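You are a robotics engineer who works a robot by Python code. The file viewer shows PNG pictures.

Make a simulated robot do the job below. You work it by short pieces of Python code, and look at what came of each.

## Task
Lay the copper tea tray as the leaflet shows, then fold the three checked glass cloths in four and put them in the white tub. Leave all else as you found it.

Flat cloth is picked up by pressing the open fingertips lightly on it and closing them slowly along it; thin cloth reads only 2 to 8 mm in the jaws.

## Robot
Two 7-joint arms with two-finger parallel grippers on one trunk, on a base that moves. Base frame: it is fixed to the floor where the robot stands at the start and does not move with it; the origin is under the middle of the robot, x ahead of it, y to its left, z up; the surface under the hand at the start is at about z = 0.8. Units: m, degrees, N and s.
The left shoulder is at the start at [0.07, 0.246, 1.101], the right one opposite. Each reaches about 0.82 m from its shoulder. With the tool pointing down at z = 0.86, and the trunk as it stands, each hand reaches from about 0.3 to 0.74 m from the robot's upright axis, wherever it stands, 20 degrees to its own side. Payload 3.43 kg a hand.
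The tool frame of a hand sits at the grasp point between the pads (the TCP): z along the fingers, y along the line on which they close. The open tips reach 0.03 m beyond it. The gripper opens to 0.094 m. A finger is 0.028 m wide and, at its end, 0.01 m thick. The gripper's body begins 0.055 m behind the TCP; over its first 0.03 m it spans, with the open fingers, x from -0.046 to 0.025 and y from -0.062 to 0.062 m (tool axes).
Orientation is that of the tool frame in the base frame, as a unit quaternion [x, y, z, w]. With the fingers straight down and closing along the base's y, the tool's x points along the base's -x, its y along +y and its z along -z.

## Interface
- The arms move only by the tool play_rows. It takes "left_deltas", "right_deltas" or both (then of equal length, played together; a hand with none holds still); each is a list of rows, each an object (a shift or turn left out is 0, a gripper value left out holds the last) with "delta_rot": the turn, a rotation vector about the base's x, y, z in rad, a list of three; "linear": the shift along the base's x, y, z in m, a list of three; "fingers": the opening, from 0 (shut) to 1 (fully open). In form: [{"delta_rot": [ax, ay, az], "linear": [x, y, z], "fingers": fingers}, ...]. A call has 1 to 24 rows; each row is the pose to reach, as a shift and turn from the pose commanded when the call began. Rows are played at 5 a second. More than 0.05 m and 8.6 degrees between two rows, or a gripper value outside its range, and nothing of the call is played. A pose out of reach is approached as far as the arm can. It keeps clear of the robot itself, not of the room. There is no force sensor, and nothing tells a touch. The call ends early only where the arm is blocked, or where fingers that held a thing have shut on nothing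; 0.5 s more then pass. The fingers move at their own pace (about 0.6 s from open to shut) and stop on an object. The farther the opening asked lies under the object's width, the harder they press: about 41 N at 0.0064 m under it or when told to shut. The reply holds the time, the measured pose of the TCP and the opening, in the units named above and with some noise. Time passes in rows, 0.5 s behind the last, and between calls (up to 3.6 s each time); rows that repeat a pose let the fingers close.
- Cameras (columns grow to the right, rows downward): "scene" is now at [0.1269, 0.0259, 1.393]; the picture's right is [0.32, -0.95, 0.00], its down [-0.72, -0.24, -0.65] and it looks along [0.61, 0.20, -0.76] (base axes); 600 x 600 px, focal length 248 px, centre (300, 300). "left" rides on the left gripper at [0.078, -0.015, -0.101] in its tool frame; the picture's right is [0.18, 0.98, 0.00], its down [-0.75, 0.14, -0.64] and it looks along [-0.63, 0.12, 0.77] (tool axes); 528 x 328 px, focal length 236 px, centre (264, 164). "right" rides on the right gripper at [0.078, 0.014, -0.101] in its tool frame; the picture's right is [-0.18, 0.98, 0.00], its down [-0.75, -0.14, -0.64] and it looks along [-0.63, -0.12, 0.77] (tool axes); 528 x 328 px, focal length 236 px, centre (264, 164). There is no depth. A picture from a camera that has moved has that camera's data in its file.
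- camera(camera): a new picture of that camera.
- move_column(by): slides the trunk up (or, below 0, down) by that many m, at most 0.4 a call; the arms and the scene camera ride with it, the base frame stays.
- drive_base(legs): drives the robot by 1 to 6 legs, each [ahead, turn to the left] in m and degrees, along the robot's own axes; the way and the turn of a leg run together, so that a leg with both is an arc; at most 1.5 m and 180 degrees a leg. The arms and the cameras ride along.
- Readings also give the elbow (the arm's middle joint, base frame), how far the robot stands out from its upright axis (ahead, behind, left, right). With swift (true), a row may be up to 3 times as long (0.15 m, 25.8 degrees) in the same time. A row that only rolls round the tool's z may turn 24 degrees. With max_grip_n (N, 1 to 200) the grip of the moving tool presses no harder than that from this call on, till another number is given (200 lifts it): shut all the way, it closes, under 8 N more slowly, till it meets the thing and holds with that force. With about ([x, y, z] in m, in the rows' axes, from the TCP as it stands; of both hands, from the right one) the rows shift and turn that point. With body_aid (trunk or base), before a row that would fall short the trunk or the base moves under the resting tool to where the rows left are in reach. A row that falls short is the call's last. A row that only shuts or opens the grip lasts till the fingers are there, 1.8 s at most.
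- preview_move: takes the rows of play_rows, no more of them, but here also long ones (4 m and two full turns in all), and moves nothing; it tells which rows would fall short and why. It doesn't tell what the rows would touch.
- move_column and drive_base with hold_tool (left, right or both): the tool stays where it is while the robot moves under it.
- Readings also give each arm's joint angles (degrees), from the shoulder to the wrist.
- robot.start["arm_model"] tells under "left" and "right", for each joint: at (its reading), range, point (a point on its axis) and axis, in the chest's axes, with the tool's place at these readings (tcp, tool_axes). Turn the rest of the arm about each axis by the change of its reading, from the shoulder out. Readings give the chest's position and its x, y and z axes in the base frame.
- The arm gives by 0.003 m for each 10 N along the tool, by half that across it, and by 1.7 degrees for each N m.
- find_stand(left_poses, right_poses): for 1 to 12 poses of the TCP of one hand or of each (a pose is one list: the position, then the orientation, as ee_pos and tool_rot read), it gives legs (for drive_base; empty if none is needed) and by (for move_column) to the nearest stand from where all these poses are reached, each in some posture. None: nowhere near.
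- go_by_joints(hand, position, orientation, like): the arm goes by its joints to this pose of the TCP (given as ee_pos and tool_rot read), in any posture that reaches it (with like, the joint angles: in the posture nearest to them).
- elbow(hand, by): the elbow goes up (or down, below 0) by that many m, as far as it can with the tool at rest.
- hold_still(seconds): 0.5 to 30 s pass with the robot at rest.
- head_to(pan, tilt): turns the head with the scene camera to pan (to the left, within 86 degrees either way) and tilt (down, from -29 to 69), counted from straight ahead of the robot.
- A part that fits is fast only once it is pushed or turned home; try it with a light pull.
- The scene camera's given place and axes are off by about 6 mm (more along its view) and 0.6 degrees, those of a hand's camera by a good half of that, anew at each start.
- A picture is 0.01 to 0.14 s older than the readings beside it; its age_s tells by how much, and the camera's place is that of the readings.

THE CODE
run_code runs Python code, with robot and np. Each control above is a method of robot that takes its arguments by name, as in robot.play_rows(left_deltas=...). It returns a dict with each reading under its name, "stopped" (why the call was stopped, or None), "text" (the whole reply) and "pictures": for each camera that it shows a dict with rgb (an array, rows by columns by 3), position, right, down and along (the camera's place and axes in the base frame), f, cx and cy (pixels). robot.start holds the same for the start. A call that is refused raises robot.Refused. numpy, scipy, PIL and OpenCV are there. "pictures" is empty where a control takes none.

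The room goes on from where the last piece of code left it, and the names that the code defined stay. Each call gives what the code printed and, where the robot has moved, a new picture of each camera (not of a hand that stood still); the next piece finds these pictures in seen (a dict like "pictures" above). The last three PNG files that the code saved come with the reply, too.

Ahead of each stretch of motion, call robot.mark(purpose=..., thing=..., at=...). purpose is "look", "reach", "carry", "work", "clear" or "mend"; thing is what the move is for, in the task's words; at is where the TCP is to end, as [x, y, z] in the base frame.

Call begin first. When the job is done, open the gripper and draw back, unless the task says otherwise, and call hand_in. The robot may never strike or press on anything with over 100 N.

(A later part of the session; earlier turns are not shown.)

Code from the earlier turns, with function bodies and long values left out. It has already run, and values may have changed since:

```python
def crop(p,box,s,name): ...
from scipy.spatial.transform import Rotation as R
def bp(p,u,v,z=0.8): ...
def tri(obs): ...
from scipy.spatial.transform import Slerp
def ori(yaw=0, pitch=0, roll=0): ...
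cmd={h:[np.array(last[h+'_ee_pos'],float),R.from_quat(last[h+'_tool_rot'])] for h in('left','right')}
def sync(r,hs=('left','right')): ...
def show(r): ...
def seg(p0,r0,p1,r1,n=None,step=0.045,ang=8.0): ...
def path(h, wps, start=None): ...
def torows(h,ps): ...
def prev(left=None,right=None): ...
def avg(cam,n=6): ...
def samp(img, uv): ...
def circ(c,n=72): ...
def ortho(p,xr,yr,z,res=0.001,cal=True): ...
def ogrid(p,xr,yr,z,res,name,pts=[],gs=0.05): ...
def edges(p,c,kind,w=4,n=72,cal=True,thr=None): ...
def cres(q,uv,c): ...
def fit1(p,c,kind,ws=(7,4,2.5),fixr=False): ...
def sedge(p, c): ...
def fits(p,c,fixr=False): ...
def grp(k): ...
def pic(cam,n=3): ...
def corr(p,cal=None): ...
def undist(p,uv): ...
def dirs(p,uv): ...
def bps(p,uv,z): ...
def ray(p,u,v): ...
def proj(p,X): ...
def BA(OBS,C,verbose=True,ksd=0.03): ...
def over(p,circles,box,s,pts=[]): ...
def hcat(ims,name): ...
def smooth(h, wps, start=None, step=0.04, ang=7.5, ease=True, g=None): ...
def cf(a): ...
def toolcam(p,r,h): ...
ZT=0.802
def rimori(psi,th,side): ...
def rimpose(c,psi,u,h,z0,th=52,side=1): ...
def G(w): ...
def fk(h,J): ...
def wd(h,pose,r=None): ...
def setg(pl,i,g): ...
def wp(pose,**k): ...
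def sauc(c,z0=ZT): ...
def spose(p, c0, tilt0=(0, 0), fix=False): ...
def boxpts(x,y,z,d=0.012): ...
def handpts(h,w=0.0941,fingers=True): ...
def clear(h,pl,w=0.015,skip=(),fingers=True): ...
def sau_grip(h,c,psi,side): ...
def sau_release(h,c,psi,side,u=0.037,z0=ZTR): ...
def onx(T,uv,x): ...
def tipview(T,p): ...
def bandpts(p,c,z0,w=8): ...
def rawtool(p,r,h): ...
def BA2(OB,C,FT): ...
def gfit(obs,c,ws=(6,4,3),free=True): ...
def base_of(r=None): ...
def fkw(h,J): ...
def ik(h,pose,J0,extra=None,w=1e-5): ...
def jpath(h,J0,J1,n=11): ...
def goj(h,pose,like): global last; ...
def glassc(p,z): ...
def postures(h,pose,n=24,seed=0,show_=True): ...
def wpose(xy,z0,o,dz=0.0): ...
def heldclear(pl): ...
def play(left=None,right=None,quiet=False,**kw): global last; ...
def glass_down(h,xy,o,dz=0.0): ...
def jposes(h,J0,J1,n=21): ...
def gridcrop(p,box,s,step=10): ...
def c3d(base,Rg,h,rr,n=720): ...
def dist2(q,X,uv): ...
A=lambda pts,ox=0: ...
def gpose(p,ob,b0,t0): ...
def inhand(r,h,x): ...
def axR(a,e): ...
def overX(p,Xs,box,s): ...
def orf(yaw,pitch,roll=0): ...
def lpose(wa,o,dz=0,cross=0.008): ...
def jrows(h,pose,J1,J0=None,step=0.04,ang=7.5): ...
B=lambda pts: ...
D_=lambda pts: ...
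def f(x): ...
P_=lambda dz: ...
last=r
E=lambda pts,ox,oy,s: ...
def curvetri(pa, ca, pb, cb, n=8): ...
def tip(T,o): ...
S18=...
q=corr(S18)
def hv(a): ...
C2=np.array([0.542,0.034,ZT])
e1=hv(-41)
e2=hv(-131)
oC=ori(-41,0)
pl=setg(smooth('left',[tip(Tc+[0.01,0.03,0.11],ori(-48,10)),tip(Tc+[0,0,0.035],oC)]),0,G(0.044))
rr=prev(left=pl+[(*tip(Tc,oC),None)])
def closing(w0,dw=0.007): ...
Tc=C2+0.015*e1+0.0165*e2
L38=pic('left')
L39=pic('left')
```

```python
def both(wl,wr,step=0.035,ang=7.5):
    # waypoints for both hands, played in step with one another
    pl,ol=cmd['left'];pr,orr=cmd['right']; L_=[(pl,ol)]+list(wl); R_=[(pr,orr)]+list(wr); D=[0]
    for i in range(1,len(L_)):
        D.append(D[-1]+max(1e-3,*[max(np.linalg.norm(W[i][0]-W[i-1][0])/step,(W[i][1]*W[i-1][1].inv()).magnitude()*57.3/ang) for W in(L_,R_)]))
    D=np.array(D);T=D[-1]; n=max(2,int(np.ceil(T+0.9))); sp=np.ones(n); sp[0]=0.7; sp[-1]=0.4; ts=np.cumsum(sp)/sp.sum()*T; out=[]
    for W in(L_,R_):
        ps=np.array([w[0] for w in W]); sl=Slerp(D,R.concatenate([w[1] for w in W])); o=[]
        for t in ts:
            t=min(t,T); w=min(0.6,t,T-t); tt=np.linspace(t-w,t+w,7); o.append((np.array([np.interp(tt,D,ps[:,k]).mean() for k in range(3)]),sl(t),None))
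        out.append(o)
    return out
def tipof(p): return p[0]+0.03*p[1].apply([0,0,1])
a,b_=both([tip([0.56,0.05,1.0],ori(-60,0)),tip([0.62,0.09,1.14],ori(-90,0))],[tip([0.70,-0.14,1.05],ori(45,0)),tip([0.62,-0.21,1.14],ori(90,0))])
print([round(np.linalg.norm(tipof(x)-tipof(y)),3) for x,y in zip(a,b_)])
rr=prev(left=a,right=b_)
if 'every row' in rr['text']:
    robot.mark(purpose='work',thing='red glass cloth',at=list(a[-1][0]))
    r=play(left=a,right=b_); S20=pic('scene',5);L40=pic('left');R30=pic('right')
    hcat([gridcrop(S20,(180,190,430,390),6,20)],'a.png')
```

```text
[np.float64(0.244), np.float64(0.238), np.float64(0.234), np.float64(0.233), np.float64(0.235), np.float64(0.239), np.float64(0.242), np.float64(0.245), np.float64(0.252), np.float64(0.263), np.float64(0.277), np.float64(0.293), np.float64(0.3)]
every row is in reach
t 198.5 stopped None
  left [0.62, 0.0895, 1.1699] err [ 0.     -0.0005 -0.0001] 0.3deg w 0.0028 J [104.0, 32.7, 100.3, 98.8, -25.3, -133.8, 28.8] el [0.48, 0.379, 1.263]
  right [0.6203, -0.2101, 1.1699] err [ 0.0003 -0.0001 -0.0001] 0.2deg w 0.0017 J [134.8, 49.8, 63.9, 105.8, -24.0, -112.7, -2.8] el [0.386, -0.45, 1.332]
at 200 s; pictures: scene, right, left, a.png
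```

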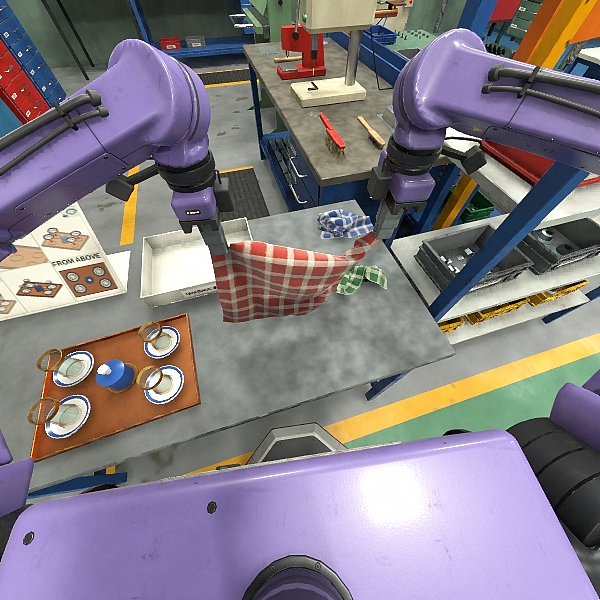

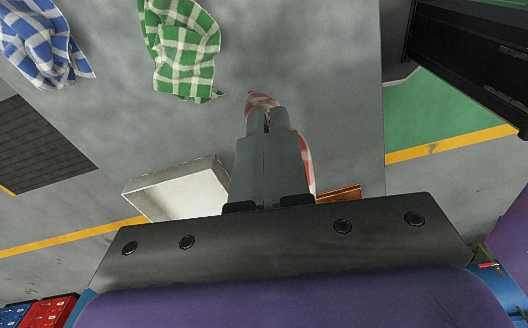

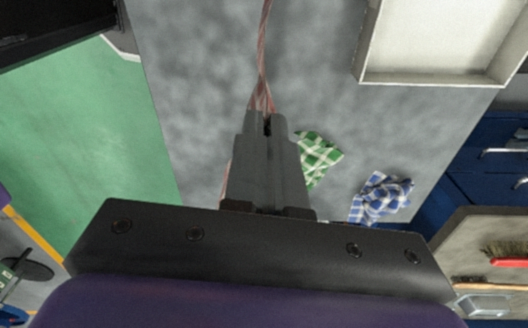

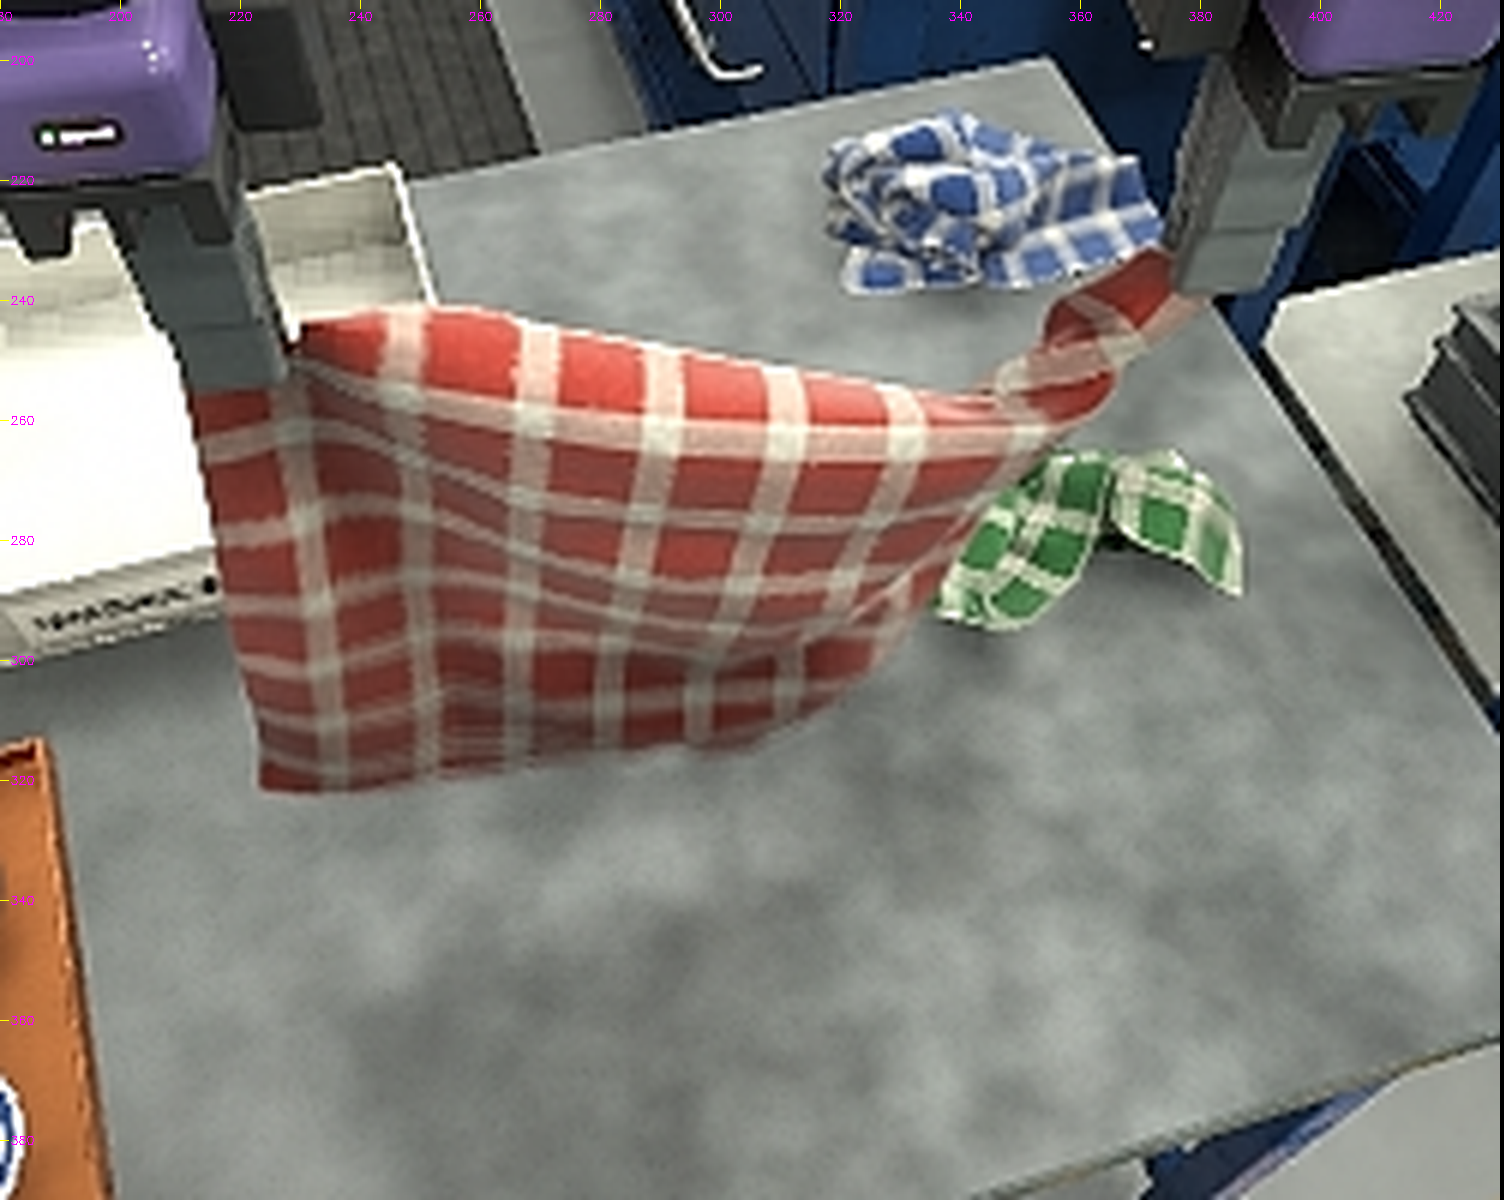

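```python
Tr=np.array([0.62,-0.21,1.14]); Jn=last['right_joint angles']
for yw in(0,-45,-70,-90):
    for ez in(1.25,1.35,1.42):
        J,e=ik('right',tip(Tr,ori(yw,0)),np.array(Jn)+[0,0,0,0,0,0,90-yw],lambda J,pts:[0.3*(pts[3][2]-ez)]); print(yw,ez,J.round(0),round(e,4))
pl=smooth('right',[tip(Tr,ori(0,0)),tip(Tr,ori(-80,0))],ang=14); prev(right=pl)
```

```text
0 1.25 [ 104.   52.  100.  106.  -23. -138.  109.] 0.0
0 1.35 [ 141.   48.   57.  106.  -23. -108.   83.] 0.0
0 1.42 [159.  33.  32. 106. -13. -90.  64.] 0.0
-45 1.25 [ 104.   52.  100.  106.  -23. -138.  154.] 0.0
-45 1.35 [ 141.   48.   57.  106.  -23. -108.  128.] 0.0
-45 1.42 [159.  33.  32. 106. -13. -90. 109.] 0.0
-70 1.25 [ 114.   54.   89.  106.  -25. -128.  170.] 0.0041
-70 1.35 [ 141.   48.   57.  106.  -23. -108.  153.] 0.0
-70 1.42 [159.  33.  32. 106. -14. -90. 134.] 0.0
-90 1.25 [ 137.   51.   60.  106.  -25. -108.  170.] 0.0147
-90 1.35 [ 143.   46.   53.  106.  -22. -105.  170.] 0.0014
-90 1.42 [159.  33.  32. 106. -13. -90. 154.] 0.0
every row is in reach
at 200 s; pictures: scene
```

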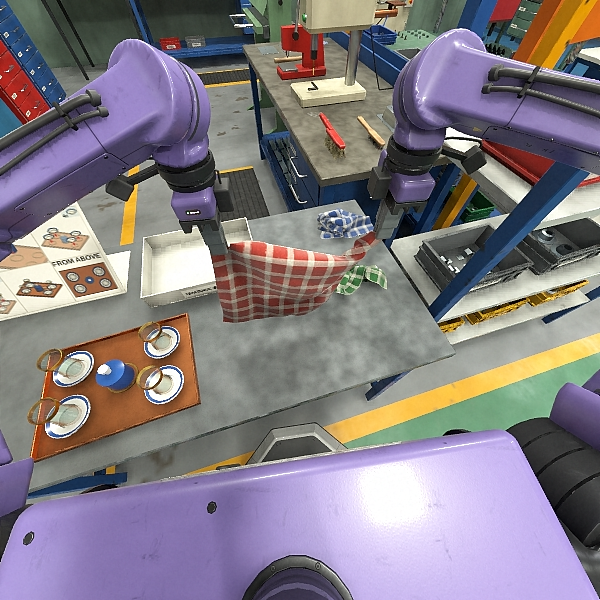

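```python
robot.mark(purpose='work',thing='red glass cloth',at=[0.62,-0.195,1.17])
pl=smooth('right',[tip([0.62,-0.2,1.14],ori(0,0)),tip([0.62,-0.195,1.14],ori(-75,0))],ang=8)
r=play(right=pl); S21=pic('scene',5);L41=pic('left');R31=pic('right')
hcat([gridcrop(S21,(180,190,430,390),6,20)],'a.png')
```

```text
t 204.8 stopped None
  left [0.6197, 0.0893, 1.1703] err [-0.0003 -0.0007  0.0003] 0.3deg w 0.0028 J [104.0, 32.7, 100.3, 98.8, -25.3, -133.8, 28.9] el [0.48, 0.378, 1.264]
  right [0.6203, -0.1951, 1.1694] err [ 0.0003 -0.0001 -0.0006] 0.2deg w 0.0017 J [162.6, 24.1, 26.0, 105.4, -6.2, -84.2, 130.7] el [0.336, -0.352, 1.445]
at 205 s; pictures: scene, right, a.png
```

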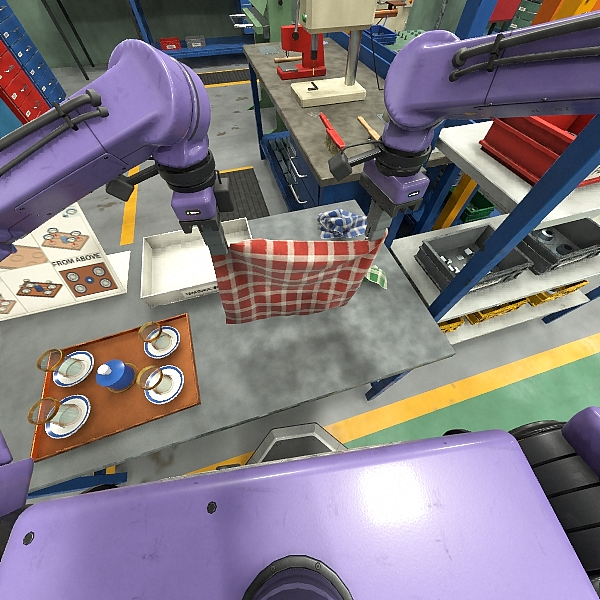

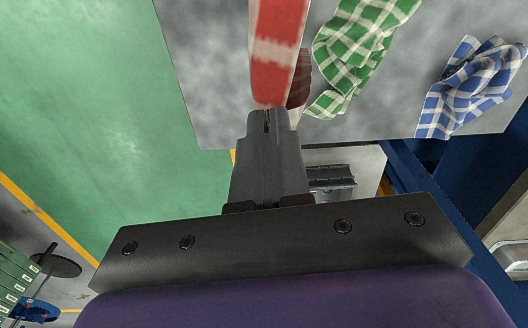

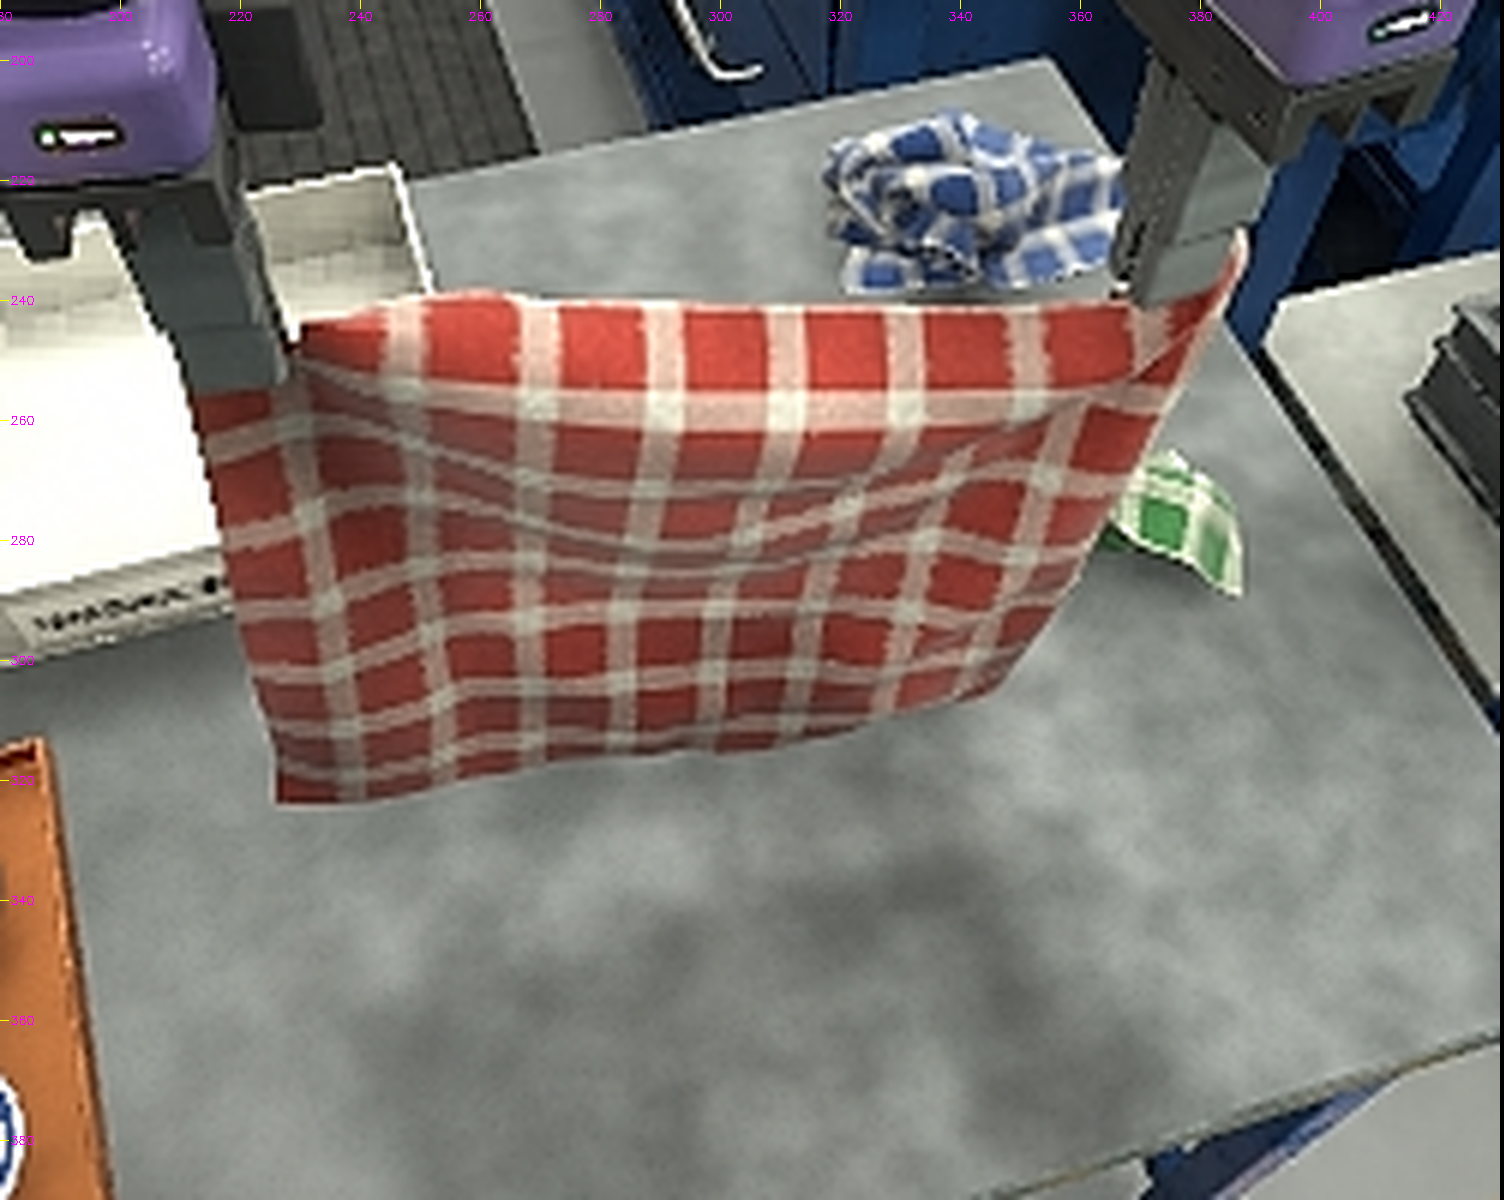

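```python
q=corr(S21)
for uv in((226,323.5),(345,305),(290,316)):
    o_,d=ray(q,*uv); print(uv,o_+d*(0.62-o_[0])/d[0])
print(tri([(q,226,323.5),(corr(L41),268,0)]))
oL=ori(-90,0); oR=ori(-78,0)
def pair(x,h,yl=0.12,yr=-0.178): return tip([x,yl,ZT+h],oL),tip([x,yr,ZT+h],oR)
W=[pair(0.685,0.31),pair(0.675,0.275),pair(0.62,0.23),pair(0.505,0.135)]
a,b_=both([w[0] for w in W],[w[1] for w in W],step=0.025)
clear('left',a,0.003); rr=prev(left=a,right=b_)
```

```text
(226, 323.5) [0.62   0.1493 0.8619]
(345, 305) [ 0.62   -0.1794  0.8877]
(290, 316) [ 0.62   -0.0269  0.8618]
(array([0.6134, 0.1402, 0.8799]), [0.0052780811079322035, 0.005278081107932131])
left clear {} wd 0.306 0.486 n 15
every row is in reach
at 205 s; pictures: scene
```

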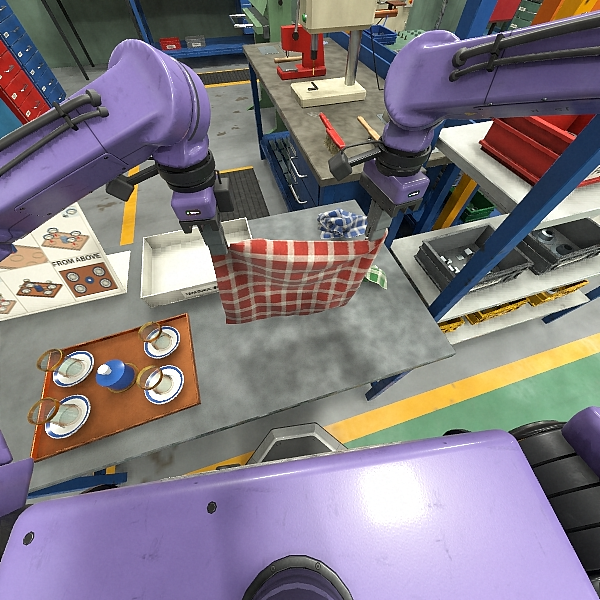

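```python
def pair(x,h,yl=0.115,yr=-0.183,dh=0.02): return tip([x,yl,ZT+h-dh],oL),tip([x,yr,ZT+h],oR)
W=[pair(0.68,0.33),pair(0.675,0.29),pair(0.62,0.24),pair(0.505,0.145)]
a,b_=both([w[0] for w in W],[w[1] for w in W],step=0.025)
robot.mark(purpose='work',thing='red glass cloth',at=list(a[-1][0]))
r=play(left=a,right=b_); S22=pic('scene',5);L42=pic('left');R32=pic('right')
ogrid(S22,(0.40,0.80),(-0.28,0.24),0.804,0.0004,'a.png')
```

```text
t 208.7 stopped None
  left [0.5052, 0.1141, 0.9575] err [ 0.0002 -0.0009  0.0005] 0.2deg w 0.0028 J [71.2, 48.0, 98.4, 132.1, -64.5, -115.4, 31.2] el [0.435, 0.442, 1.13]
  right [0.5048, -0.1834, 0.9766] err [-0.0002 -0.0004 -0.0004] 0.1deg w 0.0017 J [156.4, 16.8, 17.6, 137.8, -36.1, -36.5, 138.7] el [0.368, -0.321, 1.441]
at 209 s; pictures: scene, right, left, a.png
```

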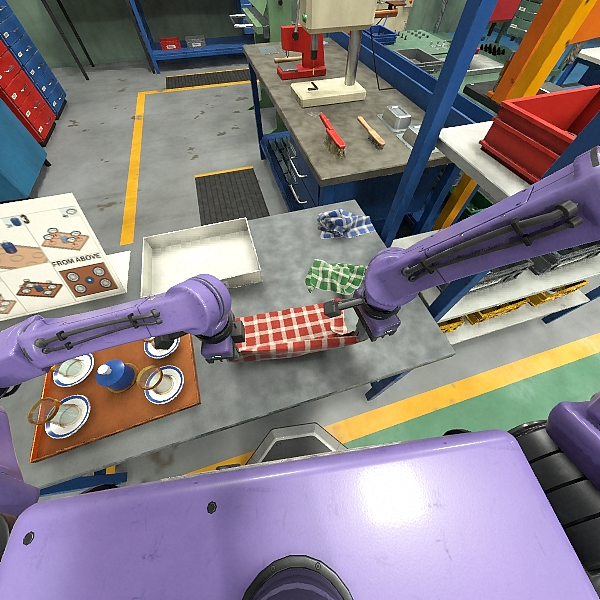

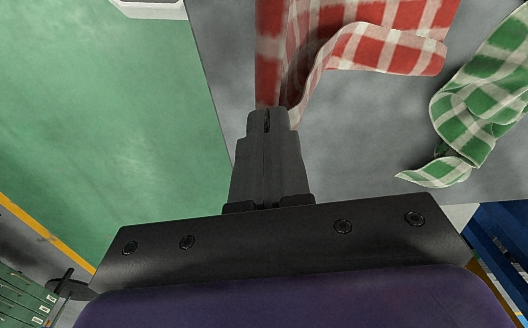

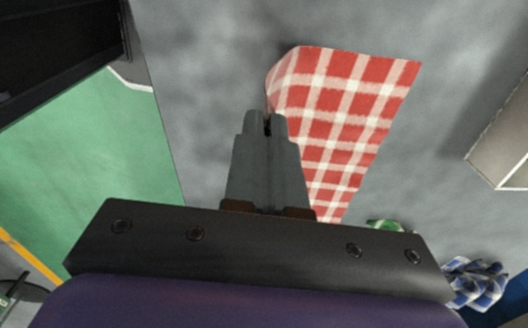

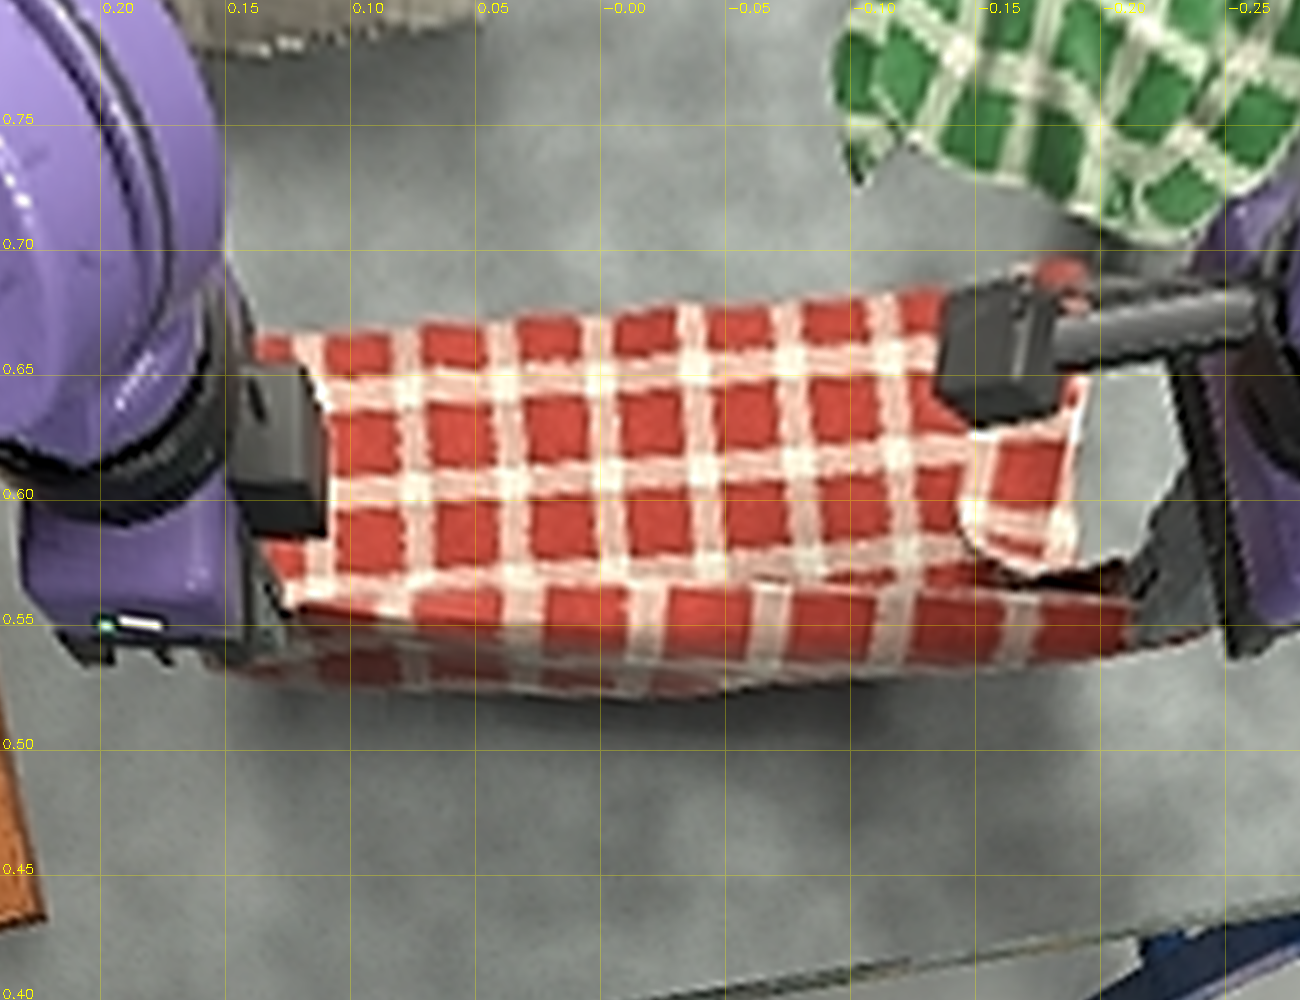

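```python
hcat([gridcrop(S21,(345,210,405,290),12),gridcrop(R31,(220,0,340,150),7)],'a.png')
hcat([gridcrop(S22,(310,295,390,360),11),gridcrop(R32,(230,0,470,150),4)],'b.png')
```

```text
at 209 s; pictures: a.png, b.png
```

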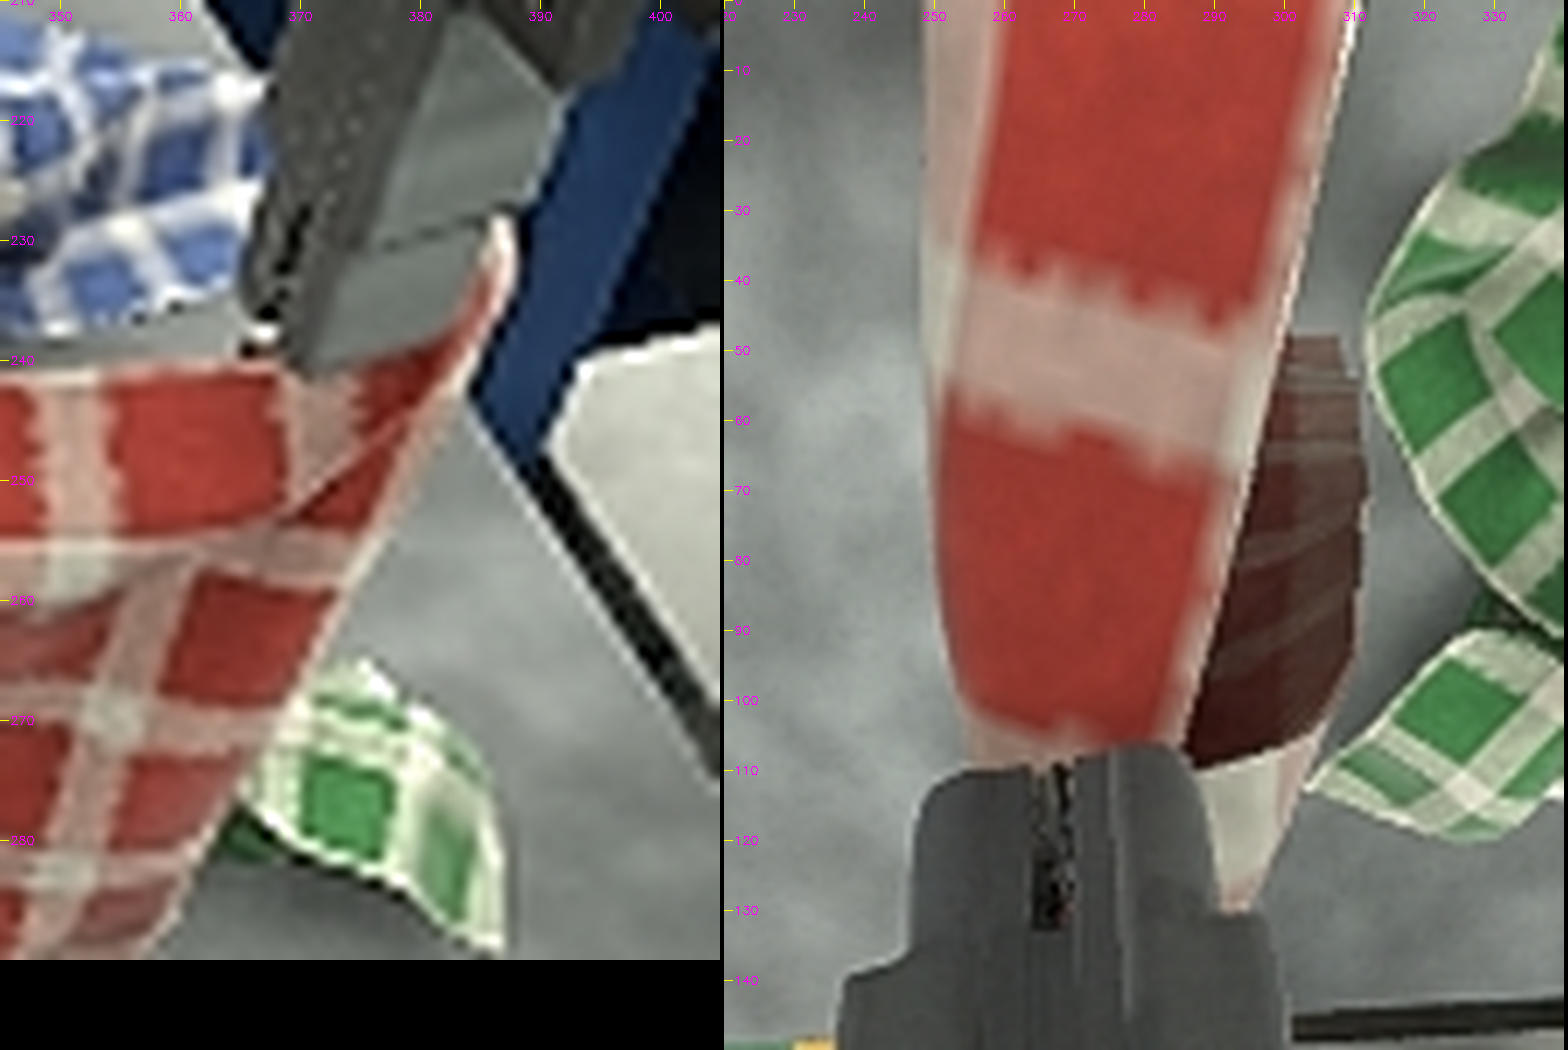

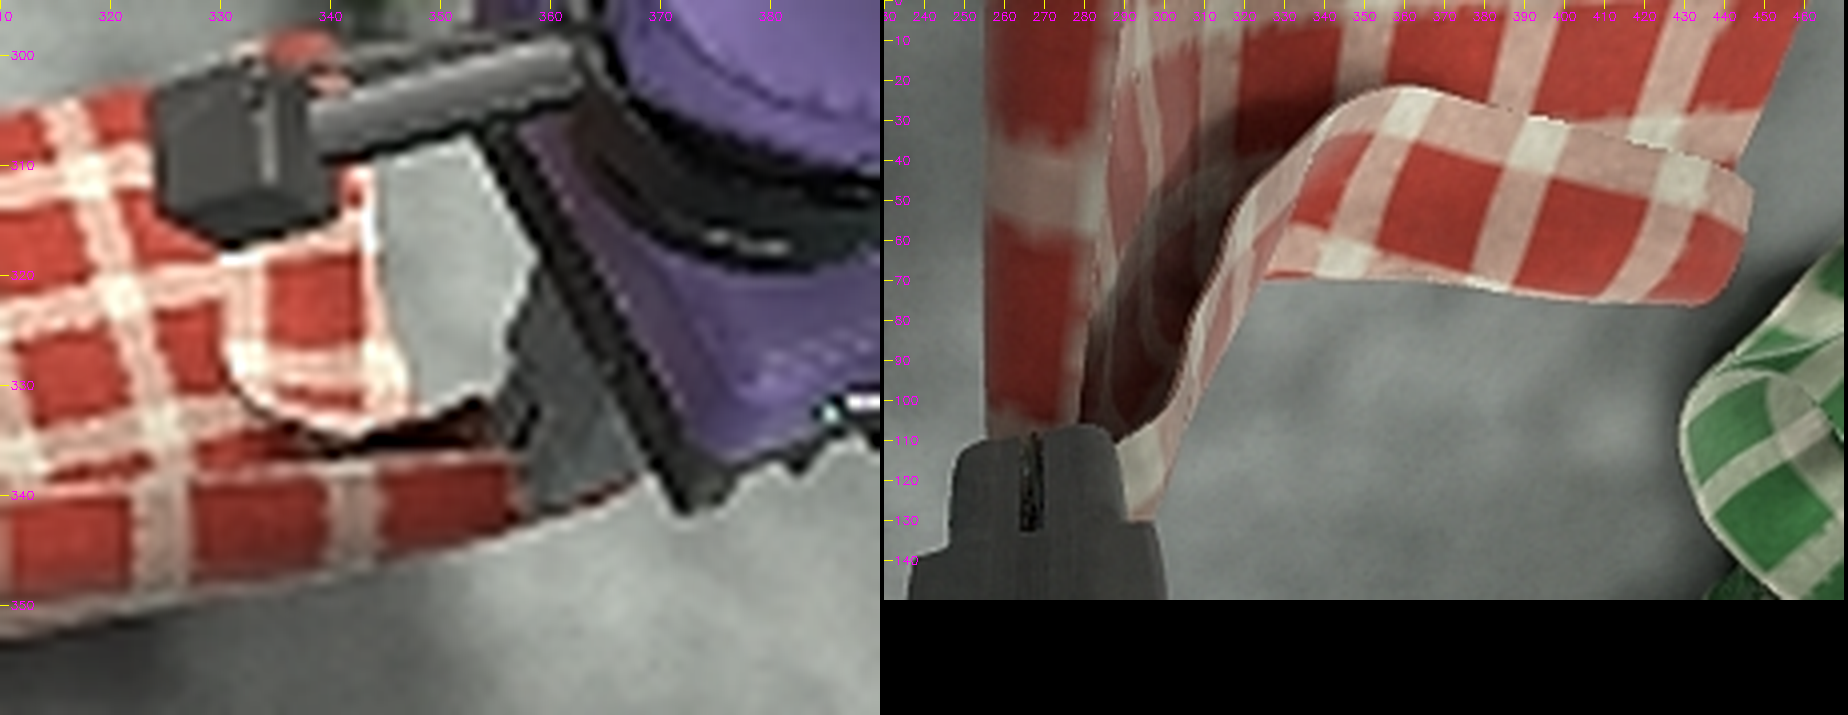

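```python
import inspect
from PIL import Image
S23=pic('scene',4); L43=pic('left',4); R33=pic('right',4)
Image.fromarray(np.asarray(S23['rgb']).astype(np.uint8)).resize((1200,1200),Image.LANCZOS).save('s.png')
Image.fromarray(np.asarray(L43['rgb']).astype(np.uint8)).resize((1056,656),Image.LANCZOS).save('l.png')
Image.fromarray(np.asarray(R33['rgb']).astype(np.uint8)).resize((1056,656),Image.LANCZOS).save('r.png')
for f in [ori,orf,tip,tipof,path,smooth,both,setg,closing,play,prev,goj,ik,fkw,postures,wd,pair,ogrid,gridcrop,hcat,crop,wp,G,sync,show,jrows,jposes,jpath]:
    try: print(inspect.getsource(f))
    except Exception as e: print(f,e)
```

```text
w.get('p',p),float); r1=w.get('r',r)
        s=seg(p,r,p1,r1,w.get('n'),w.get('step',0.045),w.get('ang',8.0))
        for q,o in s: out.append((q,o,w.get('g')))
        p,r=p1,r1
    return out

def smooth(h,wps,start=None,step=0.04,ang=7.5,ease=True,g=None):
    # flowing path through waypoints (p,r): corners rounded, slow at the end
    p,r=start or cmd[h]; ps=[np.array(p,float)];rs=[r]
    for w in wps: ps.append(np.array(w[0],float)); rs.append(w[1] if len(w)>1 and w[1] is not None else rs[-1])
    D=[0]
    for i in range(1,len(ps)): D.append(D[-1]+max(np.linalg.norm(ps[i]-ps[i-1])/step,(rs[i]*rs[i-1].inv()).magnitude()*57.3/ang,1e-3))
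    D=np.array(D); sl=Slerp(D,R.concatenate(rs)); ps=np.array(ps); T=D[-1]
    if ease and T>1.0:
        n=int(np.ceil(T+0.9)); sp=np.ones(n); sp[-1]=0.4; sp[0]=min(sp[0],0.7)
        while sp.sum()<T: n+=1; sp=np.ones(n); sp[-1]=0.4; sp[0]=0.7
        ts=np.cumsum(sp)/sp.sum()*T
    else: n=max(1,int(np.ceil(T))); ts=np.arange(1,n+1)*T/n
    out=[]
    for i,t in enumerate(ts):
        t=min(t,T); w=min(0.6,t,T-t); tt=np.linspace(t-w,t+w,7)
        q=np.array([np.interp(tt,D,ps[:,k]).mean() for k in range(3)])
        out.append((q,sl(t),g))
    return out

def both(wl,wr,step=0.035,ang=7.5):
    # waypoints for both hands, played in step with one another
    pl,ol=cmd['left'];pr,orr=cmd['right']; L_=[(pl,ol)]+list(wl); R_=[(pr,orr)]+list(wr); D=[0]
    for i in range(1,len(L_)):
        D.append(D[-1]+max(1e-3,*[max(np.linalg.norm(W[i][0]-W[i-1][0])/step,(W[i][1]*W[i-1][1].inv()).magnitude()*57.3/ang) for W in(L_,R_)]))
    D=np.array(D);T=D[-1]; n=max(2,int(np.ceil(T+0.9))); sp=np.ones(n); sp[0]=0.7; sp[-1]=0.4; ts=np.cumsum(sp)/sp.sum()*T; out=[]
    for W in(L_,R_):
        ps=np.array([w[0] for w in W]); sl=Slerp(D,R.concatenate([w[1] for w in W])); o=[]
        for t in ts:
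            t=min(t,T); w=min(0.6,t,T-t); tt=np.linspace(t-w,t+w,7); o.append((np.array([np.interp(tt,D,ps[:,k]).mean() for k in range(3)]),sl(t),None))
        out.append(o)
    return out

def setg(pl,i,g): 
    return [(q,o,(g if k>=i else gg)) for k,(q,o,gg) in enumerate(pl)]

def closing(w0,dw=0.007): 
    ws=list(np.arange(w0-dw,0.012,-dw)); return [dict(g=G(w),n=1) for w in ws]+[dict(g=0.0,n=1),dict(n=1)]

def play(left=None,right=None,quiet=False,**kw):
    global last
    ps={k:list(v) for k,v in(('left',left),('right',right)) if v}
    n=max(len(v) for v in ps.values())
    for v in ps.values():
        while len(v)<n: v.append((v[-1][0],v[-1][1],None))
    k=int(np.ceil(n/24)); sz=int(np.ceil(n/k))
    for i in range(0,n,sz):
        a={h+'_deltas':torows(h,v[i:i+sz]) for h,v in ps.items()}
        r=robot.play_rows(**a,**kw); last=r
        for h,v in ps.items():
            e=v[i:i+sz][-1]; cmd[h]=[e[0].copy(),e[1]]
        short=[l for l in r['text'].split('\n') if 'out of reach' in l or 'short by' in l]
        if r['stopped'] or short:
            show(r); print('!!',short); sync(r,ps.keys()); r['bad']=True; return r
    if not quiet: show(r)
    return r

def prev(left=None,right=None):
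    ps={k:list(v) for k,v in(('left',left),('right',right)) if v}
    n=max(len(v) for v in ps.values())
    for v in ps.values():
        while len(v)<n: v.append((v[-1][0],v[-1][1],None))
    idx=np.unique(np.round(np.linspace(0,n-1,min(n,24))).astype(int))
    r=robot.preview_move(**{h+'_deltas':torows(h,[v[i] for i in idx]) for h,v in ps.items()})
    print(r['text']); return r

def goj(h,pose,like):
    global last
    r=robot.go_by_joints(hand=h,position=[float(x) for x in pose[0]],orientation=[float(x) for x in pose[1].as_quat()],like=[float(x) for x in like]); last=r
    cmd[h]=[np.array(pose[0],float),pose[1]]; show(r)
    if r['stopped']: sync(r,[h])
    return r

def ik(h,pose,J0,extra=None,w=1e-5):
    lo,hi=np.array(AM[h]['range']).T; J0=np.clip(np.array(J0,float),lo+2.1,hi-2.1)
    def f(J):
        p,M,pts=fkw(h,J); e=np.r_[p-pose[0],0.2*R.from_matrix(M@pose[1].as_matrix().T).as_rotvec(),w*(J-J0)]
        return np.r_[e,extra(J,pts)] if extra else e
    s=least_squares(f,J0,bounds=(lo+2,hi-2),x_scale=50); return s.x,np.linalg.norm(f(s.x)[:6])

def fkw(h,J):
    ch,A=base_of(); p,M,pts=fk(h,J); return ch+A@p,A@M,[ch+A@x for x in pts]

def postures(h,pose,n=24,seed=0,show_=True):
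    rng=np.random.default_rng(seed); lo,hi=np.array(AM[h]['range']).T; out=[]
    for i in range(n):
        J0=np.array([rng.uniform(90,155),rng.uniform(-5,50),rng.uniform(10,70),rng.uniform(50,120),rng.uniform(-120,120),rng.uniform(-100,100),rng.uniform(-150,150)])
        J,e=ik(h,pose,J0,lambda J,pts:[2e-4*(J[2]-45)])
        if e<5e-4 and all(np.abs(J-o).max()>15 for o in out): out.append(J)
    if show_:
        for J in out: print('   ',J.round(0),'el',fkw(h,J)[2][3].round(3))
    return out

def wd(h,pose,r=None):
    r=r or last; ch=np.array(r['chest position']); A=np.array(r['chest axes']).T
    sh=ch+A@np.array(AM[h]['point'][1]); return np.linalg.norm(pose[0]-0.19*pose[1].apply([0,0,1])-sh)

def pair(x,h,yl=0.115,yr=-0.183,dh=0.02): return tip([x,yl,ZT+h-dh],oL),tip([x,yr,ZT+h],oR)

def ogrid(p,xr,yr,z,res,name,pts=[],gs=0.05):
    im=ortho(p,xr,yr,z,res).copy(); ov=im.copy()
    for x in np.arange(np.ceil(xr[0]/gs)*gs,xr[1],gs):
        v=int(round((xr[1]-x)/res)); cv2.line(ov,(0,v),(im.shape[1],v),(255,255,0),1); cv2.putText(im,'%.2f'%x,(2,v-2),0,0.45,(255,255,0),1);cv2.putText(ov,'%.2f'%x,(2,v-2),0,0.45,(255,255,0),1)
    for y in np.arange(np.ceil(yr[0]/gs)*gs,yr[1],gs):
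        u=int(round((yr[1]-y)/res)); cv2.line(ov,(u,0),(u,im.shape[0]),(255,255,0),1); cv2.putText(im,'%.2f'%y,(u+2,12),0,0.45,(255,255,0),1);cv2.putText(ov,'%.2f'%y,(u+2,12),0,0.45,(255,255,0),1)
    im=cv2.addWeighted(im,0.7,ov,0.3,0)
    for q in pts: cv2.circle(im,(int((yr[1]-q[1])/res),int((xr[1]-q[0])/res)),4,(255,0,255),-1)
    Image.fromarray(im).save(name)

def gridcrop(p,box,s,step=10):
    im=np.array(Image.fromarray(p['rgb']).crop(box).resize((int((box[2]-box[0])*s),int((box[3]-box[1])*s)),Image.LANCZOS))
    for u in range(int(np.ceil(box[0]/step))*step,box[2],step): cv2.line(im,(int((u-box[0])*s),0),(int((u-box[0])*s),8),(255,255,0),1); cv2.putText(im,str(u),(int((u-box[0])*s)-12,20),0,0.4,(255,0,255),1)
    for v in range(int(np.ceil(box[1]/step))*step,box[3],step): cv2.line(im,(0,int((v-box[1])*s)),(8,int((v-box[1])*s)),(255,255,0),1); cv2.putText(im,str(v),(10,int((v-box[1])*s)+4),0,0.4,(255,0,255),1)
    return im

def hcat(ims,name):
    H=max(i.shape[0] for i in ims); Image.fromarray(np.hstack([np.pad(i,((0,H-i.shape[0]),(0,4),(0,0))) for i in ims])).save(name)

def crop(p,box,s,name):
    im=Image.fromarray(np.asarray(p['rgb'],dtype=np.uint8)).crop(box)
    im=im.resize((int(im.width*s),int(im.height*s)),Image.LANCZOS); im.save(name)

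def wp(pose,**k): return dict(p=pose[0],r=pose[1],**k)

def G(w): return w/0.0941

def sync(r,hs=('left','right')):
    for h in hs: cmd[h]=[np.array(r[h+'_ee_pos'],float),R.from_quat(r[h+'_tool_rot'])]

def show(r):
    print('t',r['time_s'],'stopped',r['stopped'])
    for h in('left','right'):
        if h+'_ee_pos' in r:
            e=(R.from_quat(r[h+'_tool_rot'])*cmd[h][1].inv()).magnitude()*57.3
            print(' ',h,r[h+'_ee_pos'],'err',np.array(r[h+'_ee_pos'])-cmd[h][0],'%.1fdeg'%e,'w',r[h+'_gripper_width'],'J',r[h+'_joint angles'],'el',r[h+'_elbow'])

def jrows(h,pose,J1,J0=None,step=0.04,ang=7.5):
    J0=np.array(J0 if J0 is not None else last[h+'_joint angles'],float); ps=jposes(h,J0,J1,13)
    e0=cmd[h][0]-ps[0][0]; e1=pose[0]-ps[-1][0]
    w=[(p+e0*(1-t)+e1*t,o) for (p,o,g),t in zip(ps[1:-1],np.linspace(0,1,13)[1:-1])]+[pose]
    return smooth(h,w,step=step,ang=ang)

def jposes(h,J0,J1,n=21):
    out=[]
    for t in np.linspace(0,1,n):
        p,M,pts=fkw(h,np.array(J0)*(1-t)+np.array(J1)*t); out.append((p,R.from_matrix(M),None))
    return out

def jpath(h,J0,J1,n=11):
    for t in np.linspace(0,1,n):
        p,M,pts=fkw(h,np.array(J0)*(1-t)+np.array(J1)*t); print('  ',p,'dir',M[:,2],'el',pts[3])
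at 209 s; pictures: s.png, l.png, r.png
```

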